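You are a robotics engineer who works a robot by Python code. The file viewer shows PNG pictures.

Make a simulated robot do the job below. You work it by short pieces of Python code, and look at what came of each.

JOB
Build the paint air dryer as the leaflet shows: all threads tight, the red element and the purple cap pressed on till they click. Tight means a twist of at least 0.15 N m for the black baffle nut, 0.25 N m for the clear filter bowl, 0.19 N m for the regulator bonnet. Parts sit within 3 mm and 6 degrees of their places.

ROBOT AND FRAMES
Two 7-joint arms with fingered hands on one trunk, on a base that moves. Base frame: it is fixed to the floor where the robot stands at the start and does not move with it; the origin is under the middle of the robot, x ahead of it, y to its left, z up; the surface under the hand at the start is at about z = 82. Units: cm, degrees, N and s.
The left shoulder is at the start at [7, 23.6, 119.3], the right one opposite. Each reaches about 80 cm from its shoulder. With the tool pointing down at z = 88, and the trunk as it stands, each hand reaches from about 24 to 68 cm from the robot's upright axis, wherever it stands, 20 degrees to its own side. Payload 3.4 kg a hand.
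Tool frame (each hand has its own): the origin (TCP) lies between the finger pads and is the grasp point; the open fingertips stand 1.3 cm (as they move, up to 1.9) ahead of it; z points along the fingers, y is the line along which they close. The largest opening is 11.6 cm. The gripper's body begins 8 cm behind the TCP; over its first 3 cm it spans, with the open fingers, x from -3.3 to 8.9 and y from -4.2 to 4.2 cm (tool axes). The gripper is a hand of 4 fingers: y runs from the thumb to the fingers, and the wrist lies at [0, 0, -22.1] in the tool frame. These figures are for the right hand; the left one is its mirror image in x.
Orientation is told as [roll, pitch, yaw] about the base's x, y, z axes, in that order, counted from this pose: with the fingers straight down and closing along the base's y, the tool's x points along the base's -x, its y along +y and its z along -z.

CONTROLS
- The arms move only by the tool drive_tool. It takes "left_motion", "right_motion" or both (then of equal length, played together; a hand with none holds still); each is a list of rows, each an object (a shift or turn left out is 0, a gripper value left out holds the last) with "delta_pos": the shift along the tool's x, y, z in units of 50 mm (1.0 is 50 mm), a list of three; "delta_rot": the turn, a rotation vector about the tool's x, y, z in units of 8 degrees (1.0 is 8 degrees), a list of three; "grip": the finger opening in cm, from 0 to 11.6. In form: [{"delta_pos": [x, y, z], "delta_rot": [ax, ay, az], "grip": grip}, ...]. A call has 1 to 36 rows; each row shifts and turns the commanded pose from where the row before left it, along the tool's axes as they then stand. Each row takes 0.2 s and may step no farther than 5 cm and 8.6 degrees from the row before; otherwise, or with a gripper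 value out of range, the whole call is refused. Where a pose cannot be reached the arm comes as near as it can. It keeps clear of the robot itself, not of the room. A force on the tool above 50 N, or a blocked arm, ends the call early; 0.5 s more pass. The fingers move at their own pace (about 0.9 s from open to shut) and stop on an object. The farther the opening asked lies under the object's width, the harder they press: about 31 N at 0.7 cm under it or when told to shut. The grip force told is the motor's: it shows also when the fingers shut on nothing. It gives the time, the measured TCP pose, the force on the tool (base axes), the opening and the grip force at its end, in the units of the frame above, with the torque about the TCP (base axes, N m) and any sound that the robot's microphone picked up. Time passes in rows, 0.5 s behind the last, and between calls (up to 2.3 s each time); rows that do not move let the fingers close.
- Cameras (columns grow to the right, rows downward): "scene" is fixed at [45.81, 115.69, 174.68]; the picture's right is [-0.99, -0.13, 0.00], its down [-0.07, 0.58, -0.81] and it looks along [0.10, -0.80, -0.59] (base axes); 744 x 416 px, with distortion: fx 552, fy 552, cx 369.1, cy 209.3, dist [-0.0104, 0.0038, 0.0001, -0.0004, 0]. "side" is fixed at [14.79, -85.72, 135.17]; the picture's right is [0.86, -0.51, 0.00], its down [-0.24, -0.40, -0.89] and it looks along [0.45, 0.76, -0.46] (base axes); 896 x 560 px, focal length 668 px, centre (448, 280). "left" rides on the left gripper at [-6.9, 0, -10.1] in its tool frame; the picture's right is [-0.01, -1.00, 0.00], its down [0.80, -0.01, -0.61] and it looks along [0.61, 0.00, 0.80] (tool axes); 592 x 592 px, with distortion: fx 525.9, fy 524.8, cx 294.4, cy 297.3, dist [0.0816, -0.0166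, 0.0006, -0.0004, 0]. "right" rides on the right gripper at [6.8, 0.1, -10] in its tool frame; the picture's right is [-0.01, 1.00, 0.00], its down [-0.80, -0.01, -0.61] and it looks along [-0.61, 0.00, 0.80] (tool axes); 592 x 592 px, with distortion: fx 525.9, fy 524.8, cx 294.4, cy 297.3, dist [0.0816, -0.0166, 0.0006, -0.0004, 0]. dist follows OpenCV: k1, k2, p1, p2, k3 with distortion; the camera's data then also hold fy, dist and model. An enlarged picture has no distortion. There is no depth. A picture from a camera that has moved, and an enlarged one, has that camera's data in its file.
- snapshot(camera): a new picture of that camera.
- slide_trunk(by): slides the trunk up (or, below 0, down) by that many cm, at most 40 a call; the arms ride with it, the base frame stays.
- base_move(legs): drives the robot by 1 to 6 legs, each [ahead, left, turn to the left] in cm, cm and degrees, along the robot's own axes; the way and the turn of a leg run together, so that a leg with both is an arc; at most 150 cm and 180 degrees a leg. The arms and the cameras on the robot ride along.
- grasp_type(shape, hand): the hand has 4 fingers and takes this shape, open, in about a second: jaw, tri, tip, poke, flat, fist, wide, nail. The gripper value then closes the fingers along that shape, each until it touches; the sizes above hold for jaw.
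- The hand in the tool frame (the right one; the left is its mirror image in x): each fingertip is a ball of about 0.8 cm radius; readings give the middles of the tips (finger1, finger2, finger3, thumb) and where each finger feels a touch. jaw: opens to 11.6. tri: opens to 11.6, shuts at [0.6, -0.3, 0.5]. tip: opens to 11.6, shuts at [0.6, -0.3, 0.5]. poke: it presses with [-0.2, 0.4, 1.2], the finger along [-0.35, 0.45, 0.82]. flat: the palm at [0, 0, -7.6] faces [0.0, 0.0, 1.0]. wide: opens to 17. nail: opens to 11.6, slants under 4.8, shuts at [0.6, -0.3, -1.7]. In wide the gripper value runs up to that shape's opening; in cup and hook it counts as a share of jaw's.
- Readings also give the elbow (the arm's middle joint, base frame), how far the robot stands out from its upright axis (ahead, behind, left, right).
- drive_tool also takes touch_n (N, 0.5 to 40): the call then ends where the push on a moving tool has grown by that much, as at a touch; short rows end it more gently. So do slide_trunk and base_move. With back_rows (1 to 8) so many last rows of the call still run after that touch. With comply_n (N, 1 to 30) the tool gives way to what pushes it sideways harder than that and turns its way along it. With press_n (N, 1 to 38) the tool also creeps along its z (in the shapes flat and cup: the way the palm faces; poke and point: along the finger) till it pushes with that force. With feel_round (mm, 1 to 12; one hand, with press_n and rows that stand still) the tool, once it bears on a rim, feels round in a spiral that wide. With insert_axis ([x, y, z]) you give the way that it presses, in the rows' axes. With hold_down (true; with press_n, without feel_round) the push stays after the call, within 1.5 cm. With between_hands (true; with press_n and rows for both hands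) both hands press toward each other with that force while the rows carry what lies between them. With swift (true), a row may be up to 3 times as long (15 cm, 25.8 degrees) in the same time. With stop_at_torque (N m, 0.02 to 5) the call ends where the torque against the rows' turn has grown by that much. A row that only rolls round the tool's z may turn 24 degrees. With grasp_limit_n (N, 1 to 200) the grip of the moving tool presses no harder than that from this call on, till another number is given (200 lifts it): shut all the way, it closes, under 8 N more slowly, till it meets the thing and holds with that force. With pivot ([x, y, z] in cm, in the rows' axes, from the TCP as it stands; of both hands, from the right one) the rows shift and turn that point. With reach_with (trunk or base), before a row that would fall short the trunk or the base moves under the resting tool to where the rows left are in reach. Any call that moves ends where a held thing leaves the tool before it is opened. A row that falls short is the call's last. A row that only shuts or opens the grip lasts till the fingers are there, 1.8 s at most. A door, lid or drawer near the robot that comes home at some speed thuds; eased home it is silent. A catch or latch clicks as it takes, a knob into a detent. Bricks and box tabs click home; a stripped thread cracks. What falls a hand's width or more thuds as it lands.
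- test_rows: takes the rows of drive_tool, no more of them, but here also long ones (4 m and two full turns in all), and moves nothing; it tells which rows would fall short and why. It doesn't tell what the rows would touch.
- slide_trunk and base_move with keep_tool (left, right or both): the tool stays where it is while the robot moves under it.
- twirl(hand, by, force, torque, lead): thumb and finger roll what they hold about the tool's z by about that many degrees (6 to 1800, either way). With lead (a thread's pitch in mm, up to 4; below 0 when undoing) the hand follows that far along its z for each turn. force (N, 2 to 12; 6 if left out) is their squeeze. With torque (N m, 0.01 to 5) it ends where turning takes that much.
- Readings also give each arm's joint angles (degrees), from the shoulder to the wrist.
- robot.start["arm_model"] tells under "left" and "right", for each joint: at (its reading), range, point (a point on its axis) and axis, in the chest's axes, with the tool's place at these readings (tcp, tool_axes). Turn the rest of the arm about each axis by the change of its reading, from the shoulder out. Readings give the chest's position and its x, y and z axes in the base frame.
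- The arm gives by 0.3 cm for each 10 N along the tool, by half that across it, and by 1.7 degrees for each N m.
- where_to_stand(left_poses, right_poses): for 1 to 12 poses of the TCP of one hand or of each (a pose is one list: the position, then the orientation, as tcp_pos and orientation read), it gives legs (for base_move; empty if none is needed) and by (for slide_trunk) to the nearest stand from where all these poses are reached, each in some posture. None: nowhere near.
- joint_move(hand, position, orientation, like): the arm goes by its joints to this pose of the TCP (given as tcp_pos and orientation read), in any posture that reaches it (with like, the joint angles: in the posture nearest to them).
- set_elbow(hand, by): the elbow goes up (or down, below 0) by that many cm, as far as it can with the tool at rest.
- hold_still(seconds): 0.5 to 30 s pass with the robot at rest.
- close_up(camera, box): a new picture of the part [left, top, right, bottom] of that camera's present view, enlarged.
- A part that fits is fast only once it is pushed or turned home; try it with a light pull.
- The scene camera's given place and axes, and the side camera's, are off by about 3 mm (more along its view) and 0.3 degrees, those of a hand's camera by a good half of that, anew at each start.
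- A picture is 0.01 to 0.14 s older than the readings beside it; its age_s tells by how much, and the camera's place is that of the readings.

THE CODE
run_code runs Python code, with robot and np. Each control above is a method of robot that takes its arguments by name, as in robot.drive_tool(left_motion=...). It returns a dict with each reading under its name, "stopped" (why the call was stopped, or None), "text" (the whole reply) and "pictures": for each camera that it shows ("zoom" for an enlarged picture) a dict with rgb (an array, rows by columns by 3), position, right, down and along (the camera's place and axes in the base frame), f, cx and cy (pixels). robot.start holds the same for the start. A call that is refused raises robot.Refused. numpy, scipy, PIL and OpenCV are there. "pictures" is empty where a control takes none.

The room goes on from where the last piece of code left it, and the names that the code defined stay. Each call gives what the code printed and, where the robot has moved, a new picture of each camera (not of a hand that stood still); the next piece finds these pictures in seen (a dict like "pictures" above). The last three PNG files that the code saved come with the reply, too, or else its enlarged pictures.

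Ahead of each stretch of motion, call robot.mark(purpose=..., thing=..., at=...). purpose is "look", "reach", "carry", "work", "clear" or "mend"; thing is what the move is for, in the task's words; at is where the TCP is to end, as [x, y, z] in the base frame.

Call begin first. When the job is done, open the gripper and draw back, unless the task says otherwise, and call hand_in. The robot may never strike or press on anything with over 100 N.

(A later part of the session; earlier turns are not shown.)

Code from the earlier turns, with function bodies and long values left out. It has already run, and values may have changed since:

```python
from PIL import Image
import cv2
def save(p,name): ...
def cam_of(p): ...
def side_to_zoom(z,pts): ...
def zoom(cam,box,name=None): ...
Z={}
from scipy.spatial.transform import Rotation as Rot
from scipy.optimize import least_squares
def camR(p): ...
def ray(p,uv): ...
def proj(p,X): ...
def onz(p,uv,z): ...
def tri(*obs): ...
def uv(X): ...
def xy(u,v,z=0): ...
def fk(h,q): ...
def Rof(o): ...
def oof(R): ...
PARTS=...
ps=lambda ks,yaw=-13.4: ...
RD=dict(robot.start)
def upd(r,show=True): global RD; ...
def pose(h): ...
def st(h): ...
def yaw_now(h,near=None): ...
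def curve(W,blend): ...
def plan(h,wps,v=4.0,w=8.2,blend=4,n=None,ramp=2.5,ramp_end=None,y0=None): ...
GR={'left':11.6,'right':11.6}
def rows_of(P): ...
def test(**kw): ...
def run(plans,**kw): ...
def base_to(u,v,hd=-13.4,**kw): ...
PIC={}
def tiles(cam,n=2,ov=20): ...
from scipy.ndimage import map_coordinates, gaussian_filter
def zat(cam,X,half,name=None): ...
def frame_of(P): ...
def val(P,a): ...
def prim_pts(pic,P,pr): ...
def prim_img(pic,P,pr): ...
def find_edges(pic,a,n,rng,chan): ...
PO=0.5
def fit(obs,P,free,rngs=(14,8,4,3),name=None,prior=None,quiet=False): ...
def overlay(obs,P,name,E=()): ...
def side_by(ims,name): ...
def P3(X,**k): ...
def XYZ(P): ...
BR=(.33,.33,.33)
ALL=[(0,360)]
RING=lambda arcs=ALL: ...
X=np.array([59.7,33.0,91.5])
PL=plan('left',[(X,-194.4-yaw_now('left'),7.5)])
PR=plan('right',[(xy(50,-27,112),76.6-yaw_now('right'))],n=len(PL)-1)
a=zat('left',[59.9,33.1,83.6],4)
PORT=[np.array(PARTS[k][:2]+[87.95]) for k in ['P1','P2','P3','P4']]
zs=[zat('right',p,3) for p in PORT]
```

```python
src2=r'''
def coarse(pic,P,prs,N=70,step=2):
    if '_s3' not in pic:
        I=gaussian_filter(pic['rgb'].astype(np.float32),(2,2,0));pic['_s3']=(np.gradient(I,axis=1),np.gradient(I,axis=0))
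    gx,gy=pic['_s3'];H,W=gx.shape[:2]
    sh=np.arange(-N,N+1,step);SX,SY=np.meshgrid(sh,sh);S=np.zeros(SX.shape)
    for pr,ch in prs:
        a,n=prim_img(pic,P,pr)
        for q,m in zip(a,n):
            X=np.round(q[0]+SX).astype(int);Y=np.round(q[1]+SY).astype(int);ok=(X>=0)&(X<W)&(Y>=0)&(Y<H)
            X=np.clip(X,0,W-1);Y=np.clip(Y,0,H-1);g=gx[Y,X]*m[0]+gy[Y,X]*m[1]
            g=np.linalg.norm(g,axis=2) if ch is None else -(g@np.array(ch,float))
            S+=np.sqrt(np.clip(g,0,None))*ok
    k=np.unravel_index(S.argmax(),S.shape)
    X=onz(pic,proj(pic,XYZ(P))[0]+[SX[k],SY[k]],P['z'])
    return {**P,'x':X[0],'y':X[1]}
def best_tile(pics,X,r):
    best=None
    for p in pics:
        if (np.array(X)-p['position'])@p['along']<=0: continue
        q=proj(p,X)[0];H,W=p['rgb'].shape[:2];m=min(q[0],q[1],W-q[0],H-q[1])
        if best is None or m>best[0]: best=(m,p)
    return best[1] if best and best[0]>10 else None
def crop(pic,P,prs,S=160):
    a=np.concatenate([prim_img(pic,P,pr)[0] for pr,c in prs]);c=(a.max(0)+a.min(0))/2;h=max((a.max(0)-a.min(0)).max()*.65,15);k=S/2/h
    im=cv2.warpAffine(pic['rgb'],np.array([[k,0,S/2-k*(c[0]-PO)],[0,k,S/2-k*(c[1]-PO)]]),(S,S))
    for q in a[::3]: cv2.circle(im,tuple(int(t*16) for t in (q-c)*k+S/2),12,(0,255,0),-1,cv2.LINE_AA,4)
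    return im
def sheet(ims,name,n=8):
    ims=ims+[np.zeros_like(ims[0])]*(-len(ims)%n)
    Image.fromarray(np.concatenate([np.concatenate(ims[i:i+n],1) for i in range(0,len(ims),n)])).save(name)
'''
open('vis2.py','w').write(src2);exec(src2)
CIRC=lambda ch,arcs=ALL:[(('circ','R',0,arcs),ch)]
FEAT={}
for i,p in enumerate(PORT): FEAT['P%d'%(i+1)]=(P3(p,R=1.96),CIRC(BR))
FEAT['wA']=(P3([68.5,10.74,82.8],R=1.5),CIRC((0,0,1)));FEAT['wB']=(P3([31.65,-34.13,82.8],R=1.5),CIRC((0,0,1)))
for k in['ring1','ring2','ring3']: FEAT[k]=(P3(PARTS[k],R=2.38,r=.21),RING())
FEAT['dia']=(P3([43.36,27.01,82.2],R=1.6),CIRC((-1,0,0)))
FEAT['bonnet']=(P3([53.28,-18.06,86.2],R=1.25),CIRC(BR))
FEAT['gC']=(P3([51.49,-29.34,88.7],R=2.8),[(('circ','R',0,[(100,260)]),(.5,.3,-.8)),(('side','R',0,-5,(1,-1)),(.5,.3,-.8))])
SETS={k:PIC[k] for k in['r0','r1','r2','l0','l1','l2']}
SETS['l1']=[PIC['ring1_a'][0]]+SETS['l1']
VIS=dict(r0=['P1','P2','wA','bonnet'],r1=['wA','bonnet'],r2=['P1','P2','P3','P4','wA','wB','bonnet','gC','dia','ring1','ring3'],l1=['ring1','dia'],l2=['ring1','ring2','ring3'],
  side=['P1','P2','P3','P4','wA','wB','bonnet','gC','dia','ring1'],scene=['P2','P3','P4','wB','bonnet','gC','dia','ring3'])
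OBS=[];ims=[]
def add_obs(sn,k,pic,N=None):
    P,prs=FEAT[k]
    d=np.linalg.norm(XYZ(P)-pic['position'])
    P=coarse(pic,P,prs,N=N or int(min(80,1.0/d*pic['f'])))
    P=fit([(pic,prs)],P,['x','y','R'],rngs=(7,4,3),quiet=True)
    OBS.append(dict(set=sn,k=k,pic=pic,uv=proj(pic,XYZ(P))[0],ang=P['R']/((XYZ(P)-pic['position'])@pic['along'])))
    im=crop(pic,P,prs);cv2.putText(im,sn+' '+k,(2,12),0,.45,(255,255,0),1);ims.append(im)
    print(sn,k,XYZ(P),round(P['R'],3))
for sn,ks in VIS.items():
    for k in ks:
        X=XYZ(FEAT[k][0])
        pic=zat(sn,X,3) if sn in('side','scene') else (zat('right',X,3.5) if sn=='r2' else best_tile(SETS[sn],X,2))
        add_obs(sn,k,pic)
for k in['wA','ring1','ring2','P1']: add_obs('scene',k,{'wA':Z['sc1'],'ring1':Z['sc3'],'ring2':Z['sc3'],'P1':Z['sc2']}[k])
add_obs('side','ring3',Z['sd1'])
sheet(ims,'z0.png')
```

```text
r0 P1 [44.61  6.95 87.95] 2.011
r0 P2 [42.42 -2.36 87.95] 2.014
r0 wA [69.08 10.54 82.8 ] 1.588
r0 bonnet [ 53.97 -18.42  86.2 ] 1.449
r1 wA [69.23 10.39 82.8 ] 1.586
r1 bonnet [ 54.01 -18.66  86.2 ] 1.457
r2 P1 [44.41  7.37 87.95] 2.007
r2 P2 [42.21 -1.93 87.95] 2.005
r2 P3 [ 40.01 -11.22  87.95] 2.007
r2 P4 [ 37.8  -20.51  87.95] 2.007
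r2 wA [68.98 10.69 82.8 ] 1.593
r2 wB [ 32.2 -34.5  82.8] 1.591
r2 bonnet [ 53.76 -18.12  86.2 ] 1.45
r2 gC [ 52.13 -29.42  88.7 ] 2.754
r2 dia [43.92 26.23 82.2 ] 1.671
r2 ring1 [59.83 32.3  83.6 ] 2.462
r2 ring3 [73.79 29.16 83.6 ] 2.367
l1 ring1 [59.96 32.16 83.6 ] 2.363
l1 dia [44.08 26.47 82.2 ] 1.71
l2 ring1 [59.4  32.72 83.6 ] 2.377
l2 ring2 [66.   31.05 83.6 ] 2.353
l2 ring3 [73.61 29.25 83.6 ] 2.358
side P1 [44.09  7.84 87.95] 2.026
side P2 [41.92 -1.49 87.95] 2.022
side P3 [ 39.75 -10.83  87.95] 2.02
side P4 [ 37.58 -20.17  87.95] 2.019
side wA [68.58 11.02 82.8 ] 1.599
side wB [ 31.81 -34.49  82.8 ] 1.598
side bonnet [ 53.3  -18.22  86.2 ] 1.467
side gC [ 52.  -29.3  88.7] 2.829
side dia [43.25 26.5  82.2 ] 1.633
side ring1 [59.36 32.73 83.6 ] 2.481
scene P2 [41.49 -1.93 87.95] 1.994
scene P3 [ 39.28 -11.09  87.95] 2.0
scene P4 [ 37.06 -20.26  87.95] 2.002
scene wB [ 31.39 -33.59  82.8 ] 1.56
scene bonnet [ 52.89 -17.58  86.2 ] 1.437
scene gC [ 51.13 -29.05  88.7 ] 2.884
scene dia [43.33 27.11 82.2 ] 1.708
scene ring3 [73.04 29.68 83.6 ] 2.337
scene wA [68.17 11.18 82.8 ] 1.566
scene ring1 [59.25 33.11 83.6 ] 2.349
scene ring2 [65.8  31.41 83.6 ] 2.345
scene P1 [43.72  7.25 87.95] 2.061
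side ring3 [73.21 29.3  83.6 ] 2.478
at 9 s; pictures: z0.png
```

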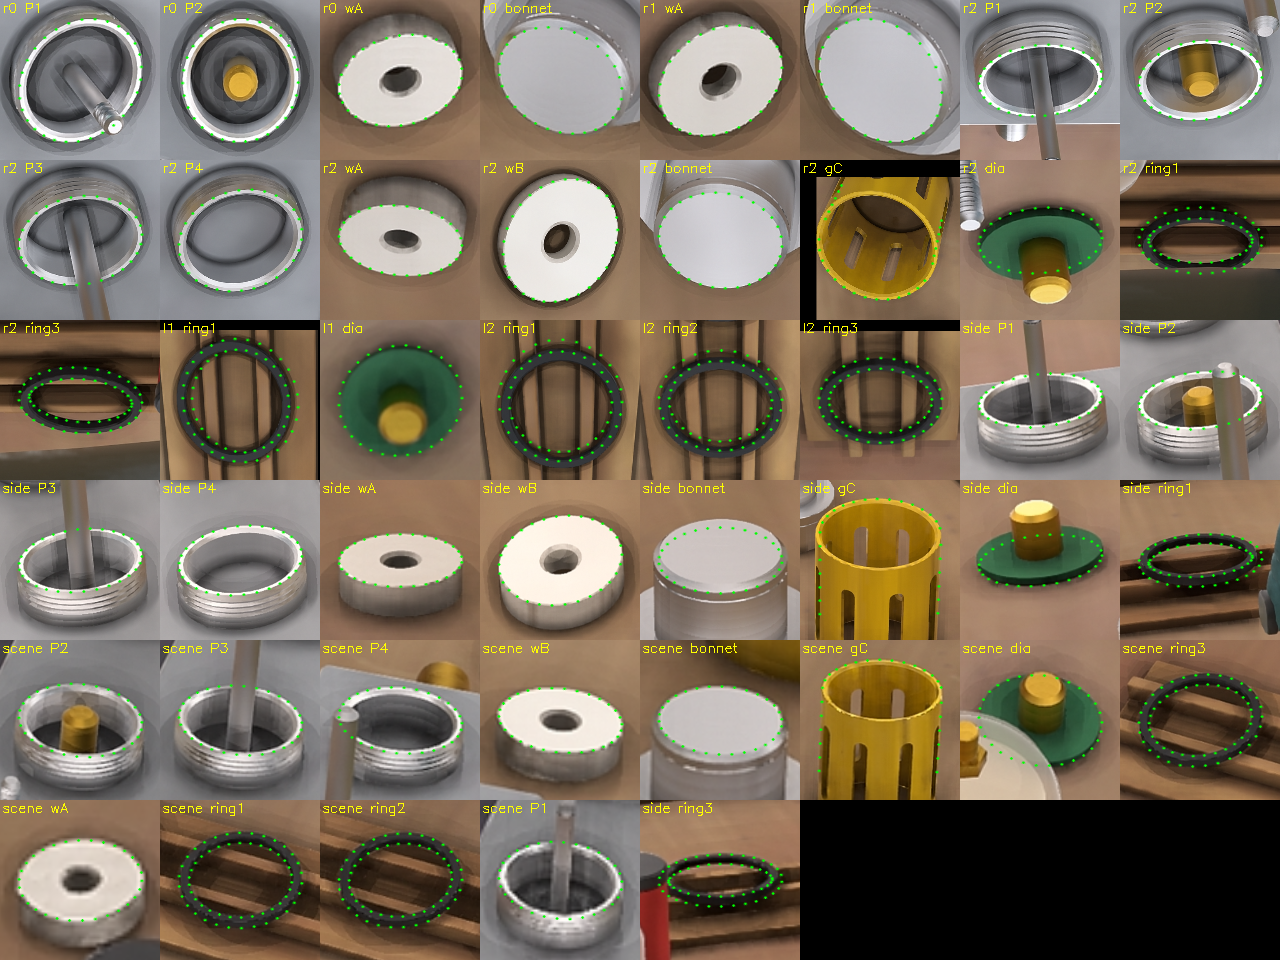

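```python
def chan_img(pic,chan):
    key='_c'+str(chan)
    if key not in pic:
        I=pic['rgb'].astype(np.float32)
        if chan is None: J=I
        elif len(chan)==4: J=(60*np.log(gaussian_filter(I,(.7,.7,0))+8)@np.array(chan[:3],np.float32))[...,None]
        else: J=(I@np.array(chan,np.float32))[...,None]
        pic[key]=gaussian_filter(J,(1.2,1.2,0))
    return pic[key]
def find_edges(pic,a,n,rng,chan):
    I=chan_img(pic,chan);s=np.arange(-rng-1,rng+1.01,.5);t=np.stack([n[:,1],-n[:,0]],1);prof=0
    for o in(-2,0,2):
        q=a[:,None]+n[:,None]*s[None,:,None]+o*t[:,None]
        prof=prof+np.stack([map_coordinates(I[...,c],[q[...,1]-PO,q[...,0]-PO],order=1,mode='nearest') for c in range(I.shape[2])],-1)/3
    g=prof[:,2:]-prof[:,:-2];s=s[1:-1]
    g=np.linalg.norm(g,axis=2) if chan is None else -g[...,0]
    gw=g*(1-.3*(s/rng)**2);k=np.clip(gw.argmax(1),1,len(s)-2);i=np.arange(len(a))
    y0,y1,y2=g[i,k-1],g[i,k],g[i,k+1];den=y0-2*y1+y2
    d=s[k]+.5*np.clip(np.where(den<-1e-9,.5*(y0-y2)/np.minimum(den,-1e-9),0),-1,1)
    H,W=I.shape[:2];e=a+n*d[:,None]
    ok=(y1>1.0)&(e[:,0]>3)&(e[:,0]<W-4)&(e[:,1]>3)&(e[:,1]<H-4)&(np.abs(d)<rng-.4)
    return e,ok
def coarse(pic,P,prs,N=70,step=2):
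    H,W=pic['rgb'].shape[:2]
    sh=np.arange(-N,N+1,step);SX,SY=np.meshgrid(sh,sh);S=np.zeros(SX.shape)
    for pr,ch in prs:
        I=gaussian_filter(chan_img(pic,ch),(1.6,1.6,0));gx,gy=np.gradient(I,axis=1),np.gradient(I,axis=0)
        a,n=prim_img(pic,P,pr)
        for q,m in zip(a,n):
            X=np.round(q[0]+SX).astype(int);Y=np.round(q[1]+SY).astype(int);ok=(X>=0)&(X<W)&(Y>=0)&(Y<H)
            X=np.clip(X,0,W-1);Y=np.clip(Y,0,H-1);g=gx[Y,X]*m[0]+gy[Y,X]*m[1]
            g=np.linalg.norm(g,axis=2) if ch is None else -g[...,0]
            S+=np.sqrt(np.clip(g,0,None))*ok
    k=np.unravel_index(S.argmax(),S.shape)
    X=onz(pic,proj(pic,XYZ(P))[0]+[SX[k],SY[k]],P['z'])
    return {**P,'x':X[0],'y':X[1]}
CB=(-1,0,1,0)
RING=lambda arcs=ALL:[(('tor','R','r',0,arcs,1),CB),(('tor','R','r',0,arcs,-1),CB)]
old=[o for o in OBS if o['k'].startswith('ring')]
OBS=[o for o in OBS if not o['k'].startswith('ring') and o['k']!='dia' and (o['set'],o['k'])!=('side','bonnet')];ims=[]
for k in['ring1','ring2','ring3']: FEAT[k]=(P3(PARTS[k],R=2.37,r=.22),RING())
for o in old: add_obs(o['set'],o['k'],o['pic'])
sheet(ims,'z0.png')
a=PIC['ring1_b']
# ring as a flat band
BAND=[(('circ','Ro','h',[(95,265)]),CB),(('circ','Ro',lambda P:-P['h'],[(-85,85)]),CB),(('circ','Ri','h',[(-70,70)]),(1,0,-1,0)),(('circ','Ri',lambda P:-P['h'],[(110,250)]),(1,0,-1,0))]
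P=fit([(a,BAND)],P3([59.4,32.72,83.6],Ro=2.57,Ri=2.17,h=.15),['x','y','Ro','Ri','h'],name='z1.png')
P=fit([(a,RING())],P3([59.4,32.72,83.6],R=2.37,r=.22),['x','y','R','r'])
```

```text
r2 ring1 [59.88 32.55 83.6 ] 2.332
r2 ring3 [73.75 29.11 83.6 ] 2.36
l1 ring1 [60.01 32.45 83.6 ] 2.346
l2 ring1 [59.71 32.69 83.6 ] 2.359
l2 ring2 [66.34 30.99 83.6 ] 2.361
l2 ring3 [73.69 29.23 83.6 ] 2.36
side ring1 [59.35 32.95 83.6 ] 2.317
scene ring3 [73.05 29.63 83.6 ] 2.34
scene ring1 [59.26 33.04 83.6 ] 2.334
scene ring2 [65.82 31.35 83.6 ] 2.329
side ring3 [73.31 29.56 83.6 ] 2.277
{'x': 59.72, 'y': 32.685, 'z': 83.6, 'Ro': 2.571, 'Ri': 2.166, 'h': 0.139} n 156 med 0.28 in1.5 1.0
{'x': 59.72, 'y': 32.689, 'z': 83.6, 'R': 2.366, 'r': 0.229} n 178 med 0.68 in1.5 0.87
at 9 s; pictures: z0.png, z1.png
```

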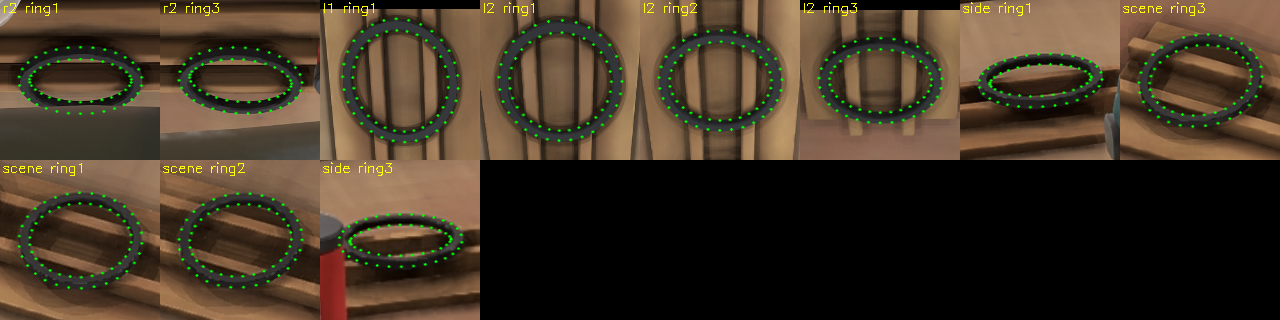

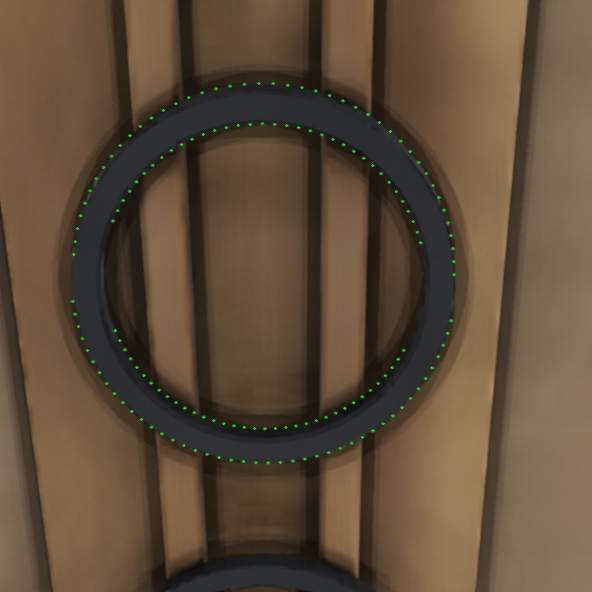

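```python
src3=r'''
CAL={c:np.zeros(6) for c in['left','right','side','scene']}
def camname(sn): return sn if sn in CAL else {'l':'left','r':'right'}[sn[0]]
def fixed(pic,cal,shot=None):
    """picture with the camera's place corrected: cal = shift (camera axes, cm), turn (camera axes, deg)"""
    R=camR(pic).T;p=np.array(pic['position'],float)+R@cal[:3];R=R@Rot.from_rotvec(np.radians(cal[3:])).as_matrix()
    if shot is not None:
        c=np.array(pic['position'])+12*np.array(pic['along'])
        dR=Rot.from_rotvec(np.radians(shot[3:])).as_matrix();p=c+dR@(p-c)+shot[:3];R=dR@R
    return {**pic,'position':p,'right':R[:,0],'down':R[:,1],'along':R[:,2]}
def BA(OBS,sp=.07,sr=.07,show=True):
    global CAL,FX,FR,SHOT
    ks=sorted({o['k'] for o in OBS});shots=sorted({o['set'] for o in OBS if o['set'] not in CAL});cams=list(CAL)
    rk=lambda k:'ring' if k.startswith('ring') else 'P' if k in('P1','P2','P3','P4') else 'w' if k in('wA','wB') else k
    rs=sorted({rk(k) for k in ks})
    x0=np.concatenate([np.concatenate([CAL[c] for c in cams]),np.zeros(6*len(shots)),np.concatenate([XYZ(FEAT[k][0]) for k in ks]),[np.mean([FEAT[k][0]['R'] for k in ks if rk(k)==r]) for r in rs]])
    def un(x):
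        i=24+6*len(shots);j=i+3*len(ks)
        return dict(zip(cams,x[:24].reshape(4,6))),dict(zip(shots,x[24:i].reshape(-1,6))),dict(zip(ks,x[i:j].reshape(-1,3))),dict(zip(rs,x[j:]))
    light=[{k:o['pic'][k] for k in o['pic'] if k in('position','right','down','along','f','cx','cy','fy','dist')} for o in OBS]
    def res(x,detail=False):
        C,S,F,RR=un(x);o_=[]
        for o,lp in zip(OBS,light):
            p=fixed(lp,C[camname(o['set'])],S.get(o['set']));X=F[o['k']];d=(X-p['position'])@p['along']
            e=(proj(p,X)[0]-o['uv'])/p['f']*d;s=.008+d*.00025
            ea=(o['ang']*d-RR[rk(o['k'])])
            sa=(.003+d*.0002)*o.get('sa',1)*(4 if rk(o['k']) in('ring','gC') and d>30 else 1)
            o_.append([e[0]/s,e[1]/s,ea/sa] if not detail else [e[0],e[1],ea])
        if detail: return np.array(o_)
        pr=[C[c]/(np.array([.17]*3+[.17]*3) if c in('left','right') else np.array([.3,.3,.6,.3,.3,.3])) for c in cams]+[S[s]/np.array([sp]*3+[sr]*3) for s in shots]
        zs=[(F[a][2]-F[b][2])/.01 for a,b in[('P1','P2'),('P2','P3'),('P3','P4'),('wA','wB'),('ring1','ring2'),('ring2','ring3')]]
        o_=np.ravel(o_);o_=np.sign(o_)*np.sqrt(8*np.log1p(o_**2/8))
        return np.concatenate([o_]+pr+[zs])
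    r=least_squares(res,x0);CAL,SHOT,FX,FR=un(r.x);sd=np.sqrt(np.diag(np.linalg.pinv(r.jac.T@r.jac)))
    if show:
        print('cost',r.cost,'n',len(OBS))
        for i,c in enumerate(cams): print(c,CAL[c],'+-',sd[6*i:6*i+6])
        for s in shots: print(s,SHOT[s])
        for k in ks: print(k,FX[k],uv(FX[k])[:2])
        print(FR)
        for o,e in zip(OBS,res(r.x,True)):
            if np.abs(e[:2]).max()>.05: print('  big',o['set'],o['k'],e)
'''
open('vis3.py','w').write(src3);exec(src3)
OBS=[o for o in OBS if (o['set'],o['k'])!=('r2','ring1')]
BA(OBS)
```

```text
cost 15.288326864604239 n 39
left [-0.07  0.12  0.13 -0.01 -0.   -0.04] +- [0.09 0.11 0.11 0.13 0.14 0.15]
right [-0.05 -0.19 -0.22 -0.05  0.09  0.11] +- [0.08 0.09 0.11 0.07 0.08 0.08]
side [-0.09  0.18  0.33  0.1   0.28 -0.04] +- [0.15 0.15 0.21 0.06 0.08 0.1 ]
scene [ 0.05 -0.07 -0.35  0.2  -0.28 -0.03] +- [0.21 0.22 0.26 0.09 0.08 0.09]
l1 [ 0.  0.  0.  0. -0. -0.]
l2 [ 0.03 -0.02 -0.01 -0.    0.    0.01]
r0 [ 0.01 -0.04  0.04 -0.01 -0.02 -0.02]
r1 [-0.04  0.06 -0.06  0.03  0.02 -0.01]
r2 [ 0.02 -0.    0.03  0.03 -0.    0.02]
P1 [44.32  6.88 88.28] [41.52 16.96]
P2 [42.13 -2.37 88.28] [41.53  7.45]
P3 [ 39.94 -11.62  88.28] [41.55 -2.05]
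P4 [ 37.75 -20.87  88.28] [ 41.56 -11.55]
bonnet [ 53.66 -18.4   86.39] [56.47 -5.46]
gC [ 51.99 -29.77  89.  ] [ 57.47 -16.91]
ring1 [59.86 32.56 83.63] [50.69 45.55]
ring2 [66.47 30.87 83.64] [57.5  45.44]
ring3 [73.78 29.13 83.64] [65.02 45.44]
wA [68.93 10.55 82.89] [64.61 26.24]
wB [ 32.11 -34.71  82.89] [ 39.28 -26.33]
{'P': np.float64(1.9989408537102034), 'bonnet': np.float64(1.4468899220483715), 'gC': np.float64(2.7587743772482294), 'ring': np.float64(2.3501299553253676), 'w': np.float64(1.589188629712627)}
  big side gC [-0.06 -0.02  0.04]
  big scene gC [-0.06  0.02  0.14]
at 9 s; pictures: none, as the robot has not moved
```

```python
_zat=zat
def zat(cam,X,half,name=None):
    z=_zat(cam,X,half,name);f=fixed(z,CAL[cam]);f['raw']=z;return f
def blank(): Image.fromarray(np.zeros((8,8,3),np.uint8)).save('n.png')
def go(h,wps,opts={},**kw):
    return run({h:plan(h,wps,**kw)},**opts)
def grip(h,g,n=1,**kw):
    r=upd(robot.drive_tool(**{h+'_motion':[dict(delta_pos=[0,0,0],grip=g)]*n},**kw));GR[h]=g;st(h);print('  tips',RD[h+'_fingertips']);return r
robot.mark(purpose="reach",thing="O-ring",at=[59.83,32.58,84.1])
r=go('left',[([59.83,32.58,88],0,5.6),([59.83,32.58,84.1],0)],v=2.0,blend=1.5)
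print(RD['left_fingertips'])
a=zat('left',FX['ring1'],4);PIC['ring1_c']=a
P=P3(FX['ring1'],Ro=2.555,Ri=2.15,h=.14)
P=fit([(a,BAND)],P,['x','y','z'],name='z0.png')
def intool(h,X): p,R=pose(h);return R.T@(np.array(X)-p)
print(intool('left',XYZ(P)))
```

```text
left t 10.6 p [59.83 32.74 84.15] uv [50.61 45.71] o [-0.1, 0.0, 165.6] F [0.4, 1.0, 0.3] T [0.0, 0.0, -0.02] open 5.55 0.1 q [87.5, 78.1, -112.0, 114.7, 78.5, -68.1, -52.5] stopped None
   err [0.   0.16 0.05] rows 7
[[-1.92, 3.51, 0.41], [1.89, 3.54, 0.34], [1.91, -3.51, 0.47], [-1.9, -3.63, 0.49]]
{'x': 59.874, 'y': 32.593, 'z': 83.616, 'Ro': 2.555, 'Ri': 2.15, 'h': 0.14} n 156 med 0.37 in1.5 0.99
[0.08 0.13 0.53]
at 11 s; pictures: scene, left, side, z0.png
```

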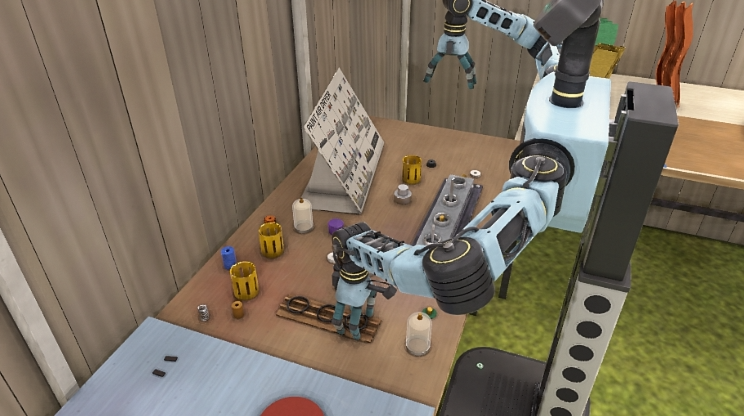

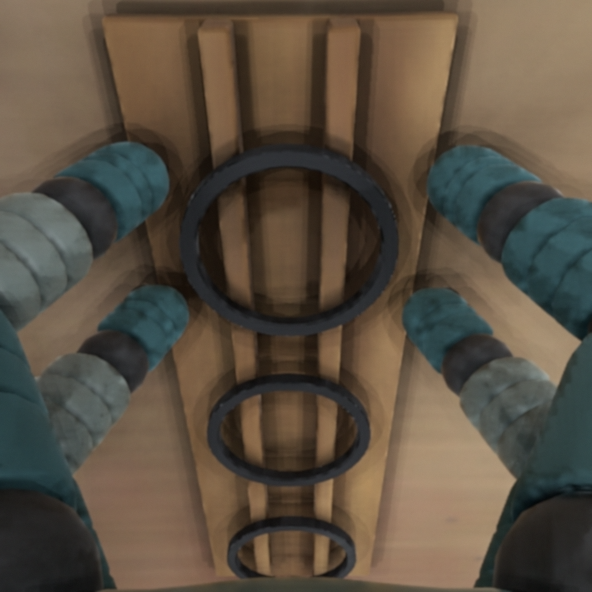

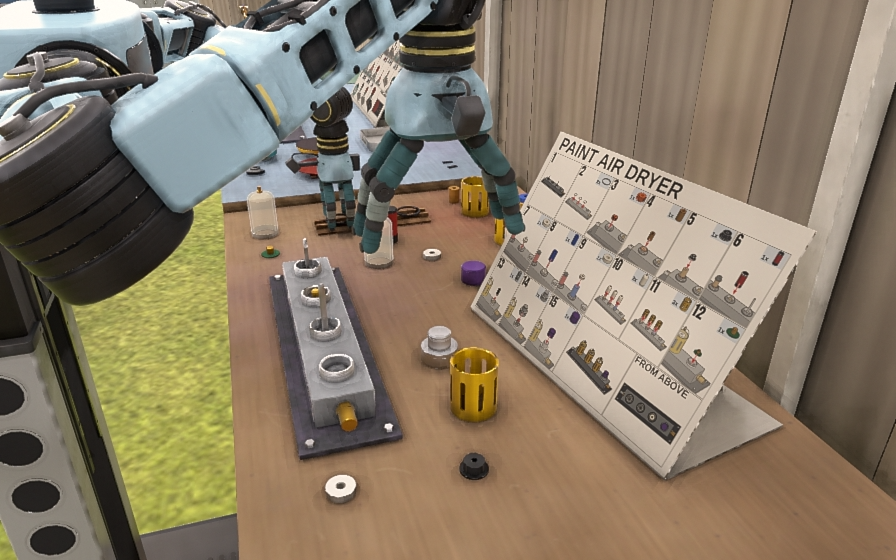

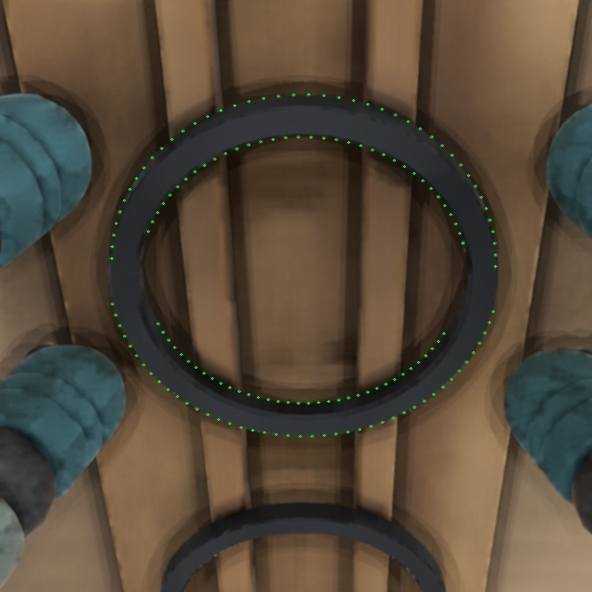

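```python
r=grip('left',2.5,grasp_limit_n=9)
print(r['text'])
a=zat('left',FX['ring1'],4)
P=fit([(a,BAND)],P,['x','y','z','rx','ry'],name='z0.png');print(intool('left',XYZ(P)))
```

```text
left t 11.9 p [59.76 32.62 84.35] uv [50.57 45.58] o [-0.1, 0.1, 165.7] F [0.1, -0.7, 5.3] T [0.02, 0.0, 0.07] open 2.41 5.2 q [87.7, 78.2, -111.9, 114.8, 78.6, -68.3, -52.5] stopped None
  tips [[-1.91, 1.39, 0.15], [1.91, 1.47, 0.18], [1.92, -1.5, 0.17], [-1.91, -1.51, 0.19]]
clock: 11.9
left_tcp_pos: [59.76, 32.62, 84.35]
left_orientation: [-0.1, 0.1, 165.7]
left_force: [0.1, -0.7, 5.3]
left_mean force: [-0.06, -0.12, 1.6]
left_wrist_torque: [0.02, 0.0, 0.07]
left_opening: 2.41
left_gripper_force: 5.2
left_shape: jaw
left_fingertips: [[-1.91, 1.39, 0.15], [1.91, 1.47, 0.18], [1.92, -1.5, 0.17], [-1.91, -1.51, 0.19]]
left_touch: [[-1.85, 1.41, 0.93], [1.74, 1.4, 0.98], [1.82, -1.39, 0.87], [-1.68, -1.65, 0.59]]
left_joint angles: [87.7, 78.2, -111.9, 114.8, 78.6, -68.3, -52.5]
left_elbow: [40.28, 53.01, 117.85]
right_tcp_pos: [42.16, -38.06, 111.92]
right_orientation: [-0.2, -0.2, 76.5]
right_force: [-0.4, 0.3, -0.8]
right_mean force: [0.22, -0.23, -0.06]
right_wrist_torque: [-0.01, -0.03, -0.01]
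right_opening: 11.59
right_gripper_force: 0.0
right_shape: jaw
right_fingertips: [[1.91, 6.61, 0.57], [-1.93, 6.5, 0.48], [-1.9, -6.53, 0.57], [1.95, -6.58, 0.47]]
right_joint angles: [98.4, 83.6, -71.7, 112.7, 101.9, -113.7, -147.8]
right_elbow: [14.95, -44.16, 121.69]
left joints allow a turn about the tool's z of: [120.0, -220.0]
trunk travel left (down, up): [-70.0, 24.0]
robot x, y, heading: [14.39, 7.8, -13.1]
stands out: [45.2, 26.3, 56.5, 56.9]
chest position: [14.33, 7.76, 119.78]
chest axes: [[0.9743, -0.2252, -0.0013], [0.2252, 0.9743, 0.0006], [0.0011, -0.0009, 1.0]]
Traceback (most recent call last):
  File "code17", line 5, in <module>
    P=fit([(a,BAND)],P,['x','y','z','rx','ry'],name='z0.png');print(intool('left',XYZ(P)))
KeyError: 'rx'
at 12 s; pictures: scene, left, side, 184_zoom.png
```

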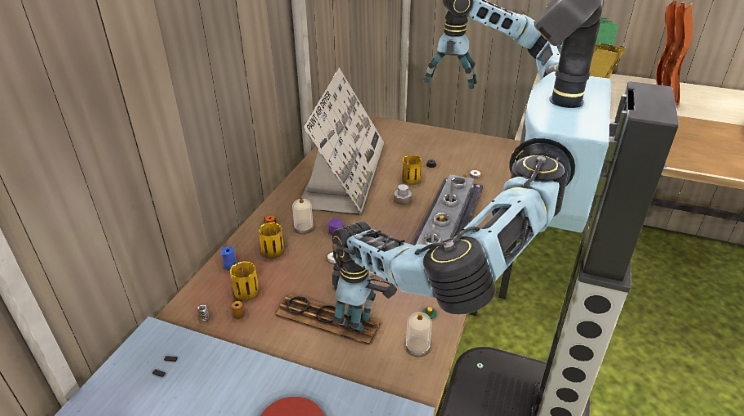

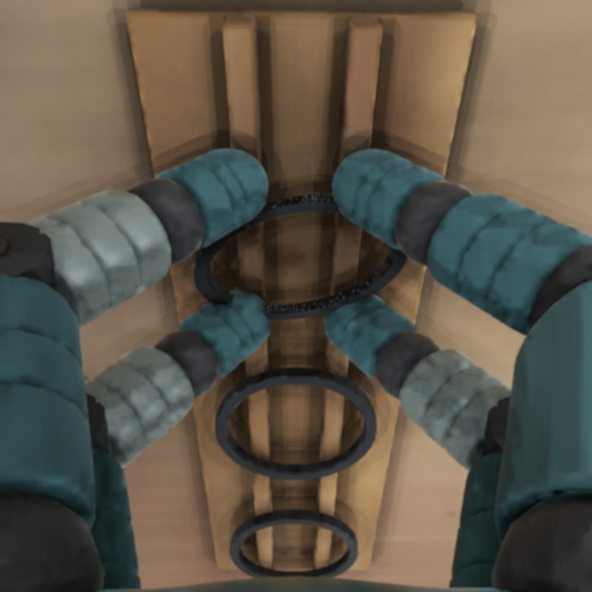

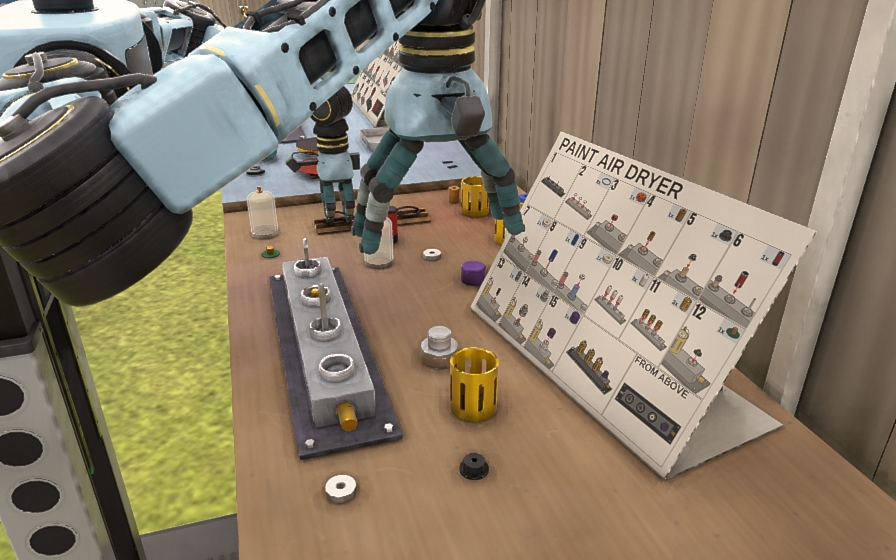

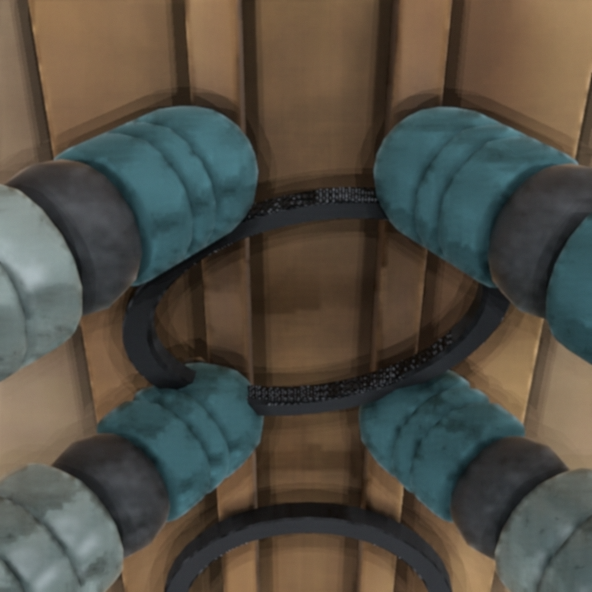

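```python
b=zat('side',FX['ring1'],4);c=zat('scene',FX['ring1'],4);d=zat('right',FX['ring1'],4)
side_by([b,c],'z0.png');side_by([d,a],'z1.png')
```

```text
at 12 s; pictures: z0.png, z1.png
```

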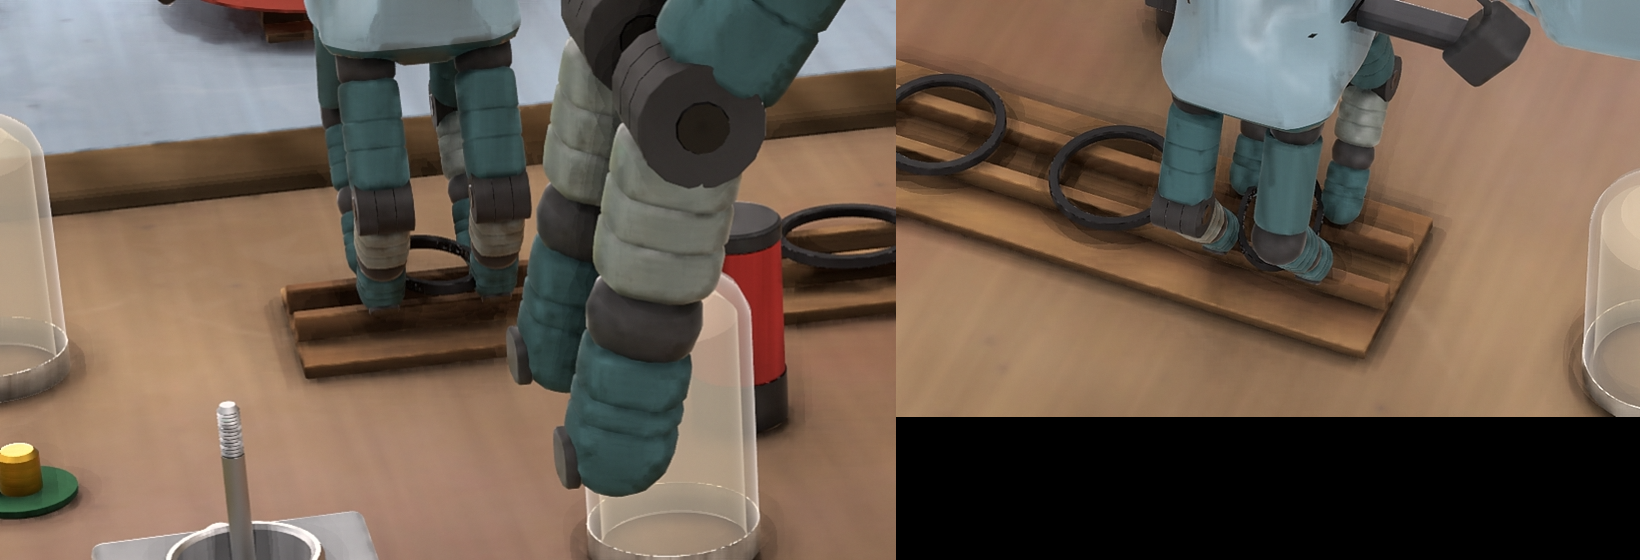

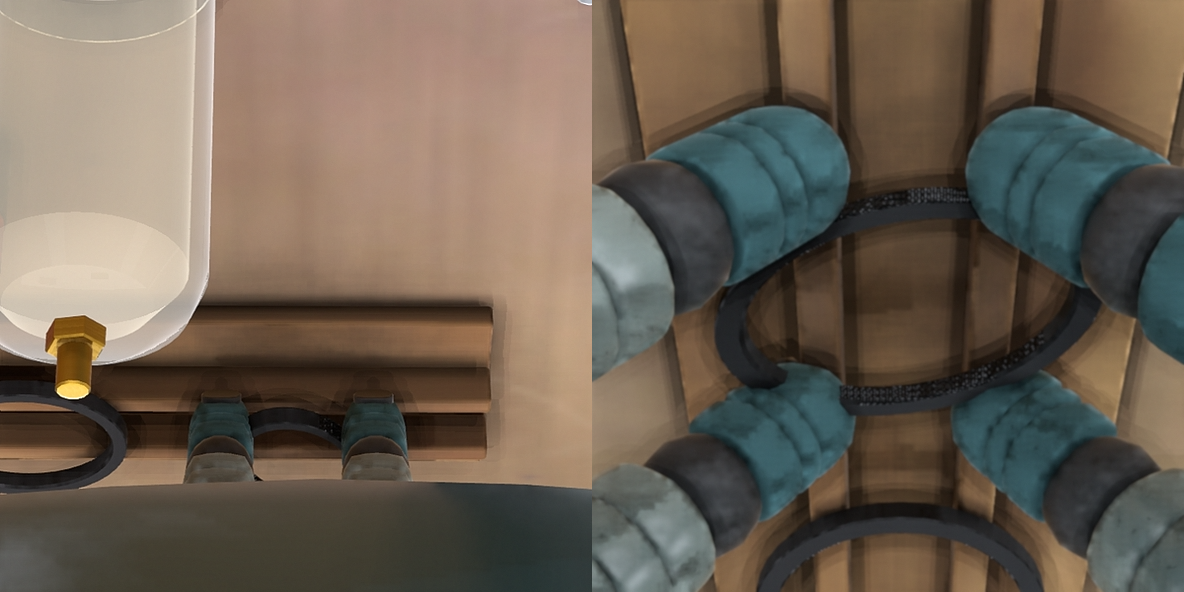

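```python
def circ_pts(P,n=360):
    X,R=frame_of(P);t=np.linspace(0,2*np.pi,n);return np.stack([P['R']*np.cos(t),P['R']*np.sin(t),0*t],1)@R.T+X
ob=[(a,[(310,207),(370,203),(140,320),(160,365),(300,402),(400,381),(470,335),(495,295),(200,255)]),(b,[(420,242),(465,252),(430,287),(460,285)]),(d,[(285,415),(255,425),(330,432)])]
for rx,ry in[(0,30),(0,-30),(0,60),(0,-60)]:
    def res(x):
        P=dict(zip(['x','y','z','rx','ry'],x));P['R']=2.35;C=circ_pts(P,1500)
        return np.concatenate([[np.linalg.norm(proj(p,C)-q,axis=1).min()/p['f']*np.linalg.norm(p['position']-C[0]) for q in qs] for p,qs in ob])
    r=least_squares(res,[59.8,32.6,84.2,rx,ry],diff_step=1e-3,x_scale=[1,1,1,20,20])
    P=dict(zip(['x','y','z','rx','ry'],r.x));print(r.x,r.cost,intool('left',r.x[:3]),pose('left')[1].T@frame_of(P)[1][:,2])
```

```text
[60.19 32.7  84.08  1.58 22.24] 0.24660265200418793 [ 0.39 -0.19  0.27] [ 0.37 -0.07 -0.92]
[60.2  32.7  84.07  1.57 22.23] 0.24661936283352406 [ 0.4  -0.18  0.28] [ 0.37 -0.07 -0.92]
[60.31 32.62 83.23  3.19 93.09] 0.5873115865931213 [ 0.53 -0.13  1.12] [ 0.98 -0.21  0.06]
[ 60.17  32.65  83.38  -4.6  -84.52] 0.5833080117314977 [ 0.39 -0.13  0.97] [-0.98  0.19 -0.1 ]
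at 12 s; pictures: none, as the robot has not moved
```

```python
for z in(83.65,84.0):
  for p,qs in ob:
    print(z,[tuple(np.round(intool('left',onz(p,q,z))[:2],2).tolist()) for q in qs])
for rx,ry in[(0,20),(0,-20),(10,0)]:
    def res(x):
        P=dict(zip(['x','y','z','rx','ry'],x));X,R=frame_of(P);t=np.linspace(0,2*np.pi,1500)
        C=np.stack([x[5]*np.cos(t),x[6]*np.sin(t),0*t],1)@Rot.from_euler('z',x[7],degrees=True).as_matrix().T@R.T+X
        return np.concatenate([[np.linalg.norm(proj(p,C)-q,axis=1).min()/p['f']*np.linalg.norm(p['position']-C[0]) for q in qs] for p,qs in ob])
    r=least_squares(res,[59.8,32.6,84,rx,ry,2,2.6,-14],diff_step=1e-3,x_scale=[1,1,1,20,20,1,1,20]);print(r.x,r.cost)
side_by([zoom('left',[190,180,310,330]),zoom('left',[290,180,410,330])],'z0.png')
```

```text
83.65 [(-1.05, -0.06), (-1.1, -0.81), (0.67, 2.24), (1.44, 2.03), (2.1, 0.06), (1.71, -1.37), (0.9, -2.28), (0.25, -2.54), (-0.35, 1.36)]
83.65 [(0.28, -3.53), (1.62, -2.19), (0.03, 0.57), (1.01, 0.67)]
83.65 [(0.45, 1.31), (1.18, 0.81), (-0.66, 0.46)]
84.0 [(-1.23, -0.05), (-1.28, -0.78), (0.44, 2.17), (1.18, 1.97), (1.82, 0.06), (1.44, -1.32), (0.66, -2.21), (0.02, -2.46), (-0.55, 1.32)]
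84.0 [(0.19, -2.64), (1.51, -1.32), (-0.07, 1.42), (0.91, 1.53)]
84.0 [(0.45, 2.02), (1.18, 1.53), (-0.65, 1.18)]
[60.   32.74 84.08 -1.76 -3.99  1.4   2.35 -0.45] 0.01681325827021698
[60.01 32.74 84.08 -1.7  -2.98  1.41  2.35 -0.67] 0.01652278293036968
[59.99 32.74 84.11 -1.15 -3.06  1.41  2.34  0.17] 0.015150120529966105
at 12 s; pictures: z0.png
```

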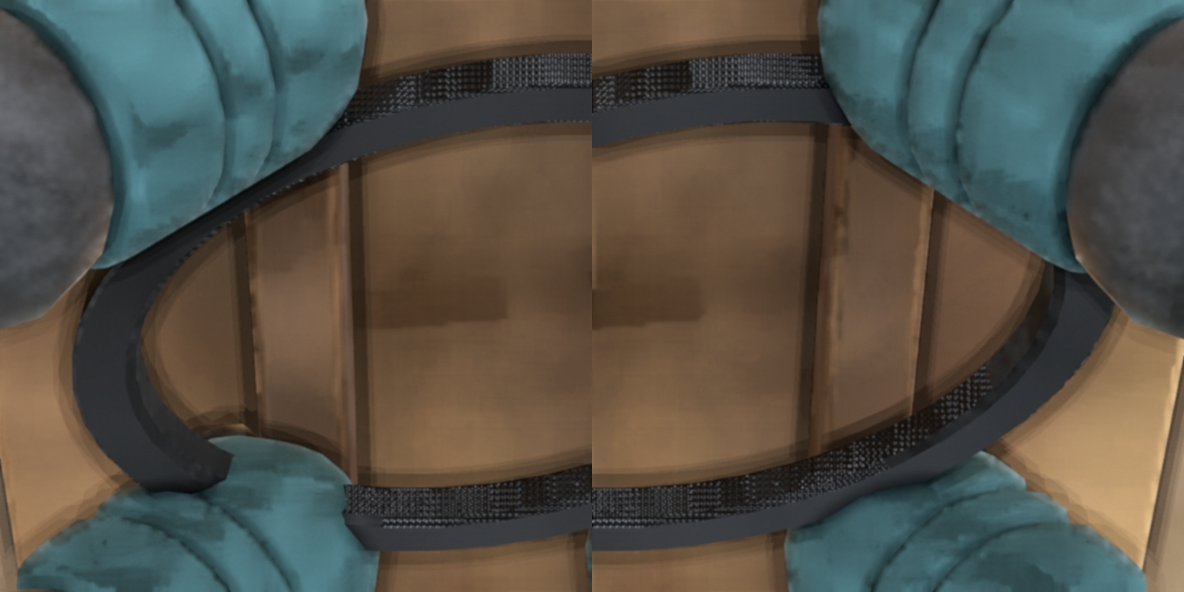

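```python
robot.mark(purpose="mend",thing="O-ring",at=[59.83,32.6,84.1])
r=upd(robot.drive_tool(left_motion=[dict(delta_pos=[0,0,0],grip=g) for g in(2.85,3.2,3.6)]));GR['left']=3.6;st('left')
print(RD['left_fingertips'],r.get('left_touch'))
a=zat('left',FX['ring1'],4);b=zat('side',FX['ring1'],4)
side_by([a,b],'z0.png')
```

```text
left t 15.0 p [59.91 32.76 84.44] uv [50.69 45.75] o [-0.1, 0.1, 165.7] F [-0.1, 0.7, 0.6] T [0.02, 0.01, -0.03] open 3.3 6.9 q [87.7, 78.4, -111.8, 115.0, 78.6, -68.6, -52.5] stopped None
[[-1.89, 2.01, 0.3], [1.94, 1.82, 0.34], [1.91, -2.23, 0.32], [-1.84, -2.33, 0.41]] [None, None, [1.51, -1.96, 0.26], [-1.6, -2.38, 0.36]]
at 15 s; pictures: scene, left, side, z0.png
```

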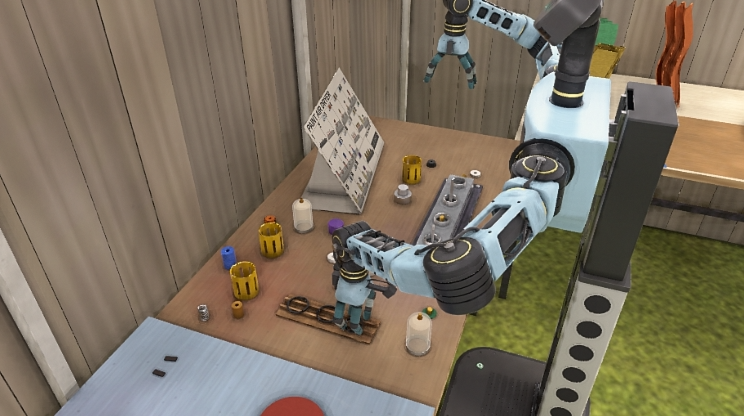

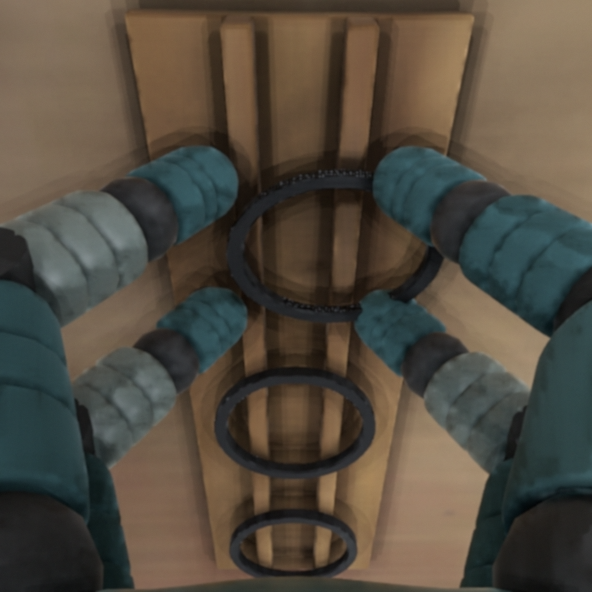

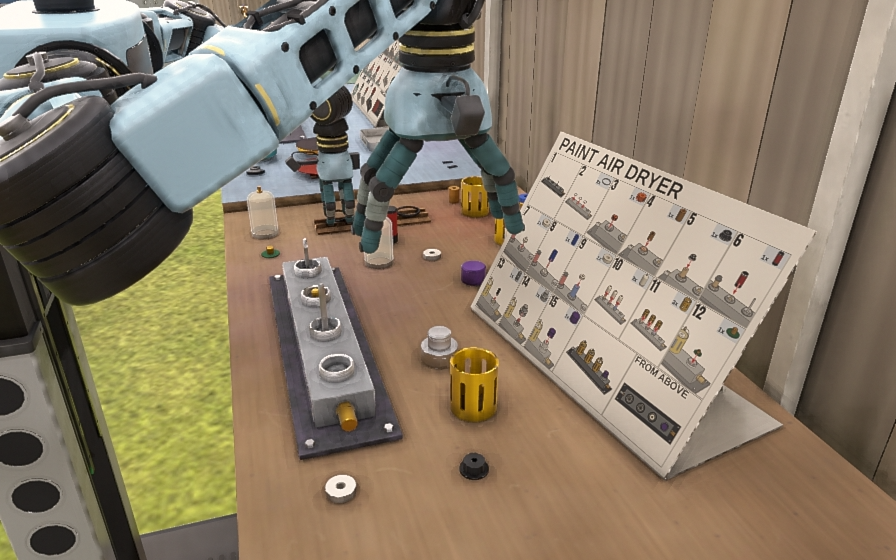

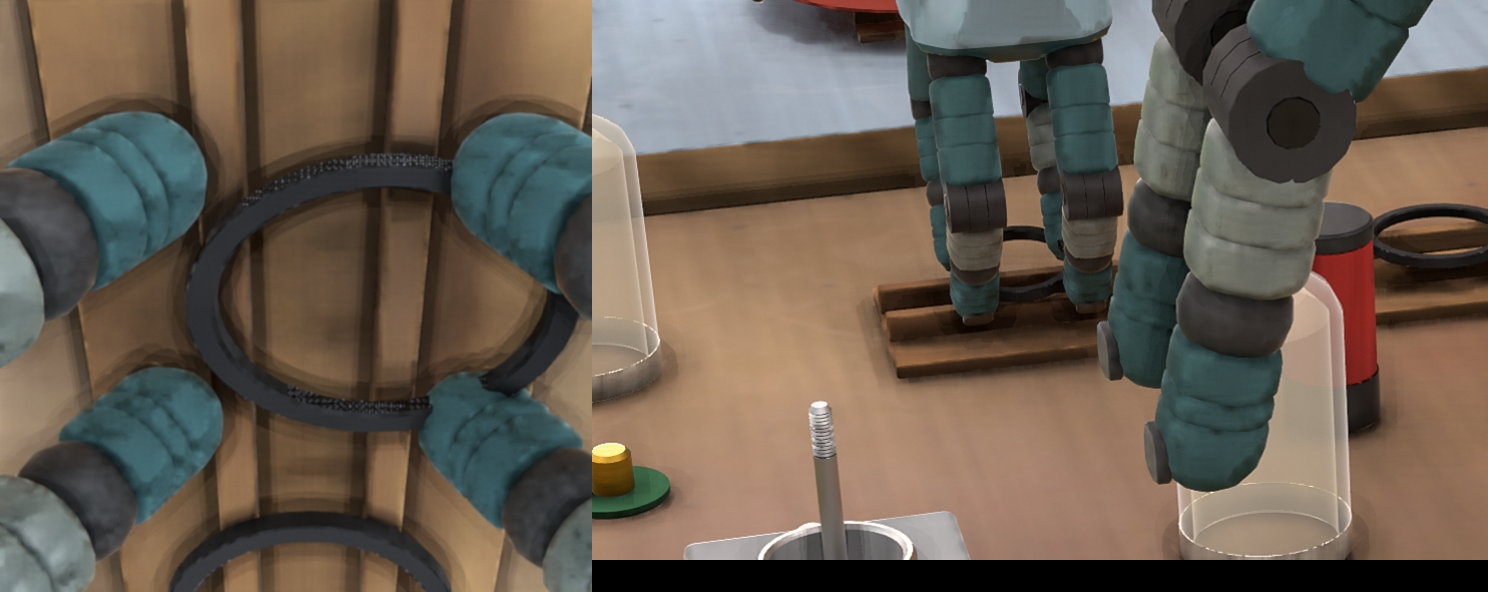

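```python
robot.mark(purpose="mend",thing="O-ring",at=[59.65,31.7,84.9])
rows=[dict(delta_pos=[0,0,-.45/5],grip=3.6),dict(delta_pos=[0,.5/5,0],grip=3.9),dict(delta_pos=[0,.6/5,0],grip=4.25)]
r=upd(robot.drive_tool(left_motion=rows,grasp_limit_n=1.5));GR['left']=4.25;st('left')
print(RD['left_fingertips'],r.get('left_touch'))
a=zat('left',FX['ring1'],4);b=zat('side',FX['ring1'],4)
side_by([a,b],'z0.png')
```

```text
left t 16.3 p [59.33 31.74 84.63] uv [50.36 44.63] o [-0.1, 0.1, 165.7] F [0.6, -0.7, 0.2] T [0.02, -0.01, 0.0] open 4.41 1.2 q [87.6, 77.5, -111.4, 116.2, 78.2, -69.1, -50.3] stopped None
[[-1.81, 2.99, 0.5], [1.9, 2.85, 0.51], [1.89, -3.1, 0.46], [-1.86, -3.08, 0.47]] [None, None, None, [-1.95, -2.74, 1.02]]
at 16 s; pictures: scene, left, side, z0.png
```

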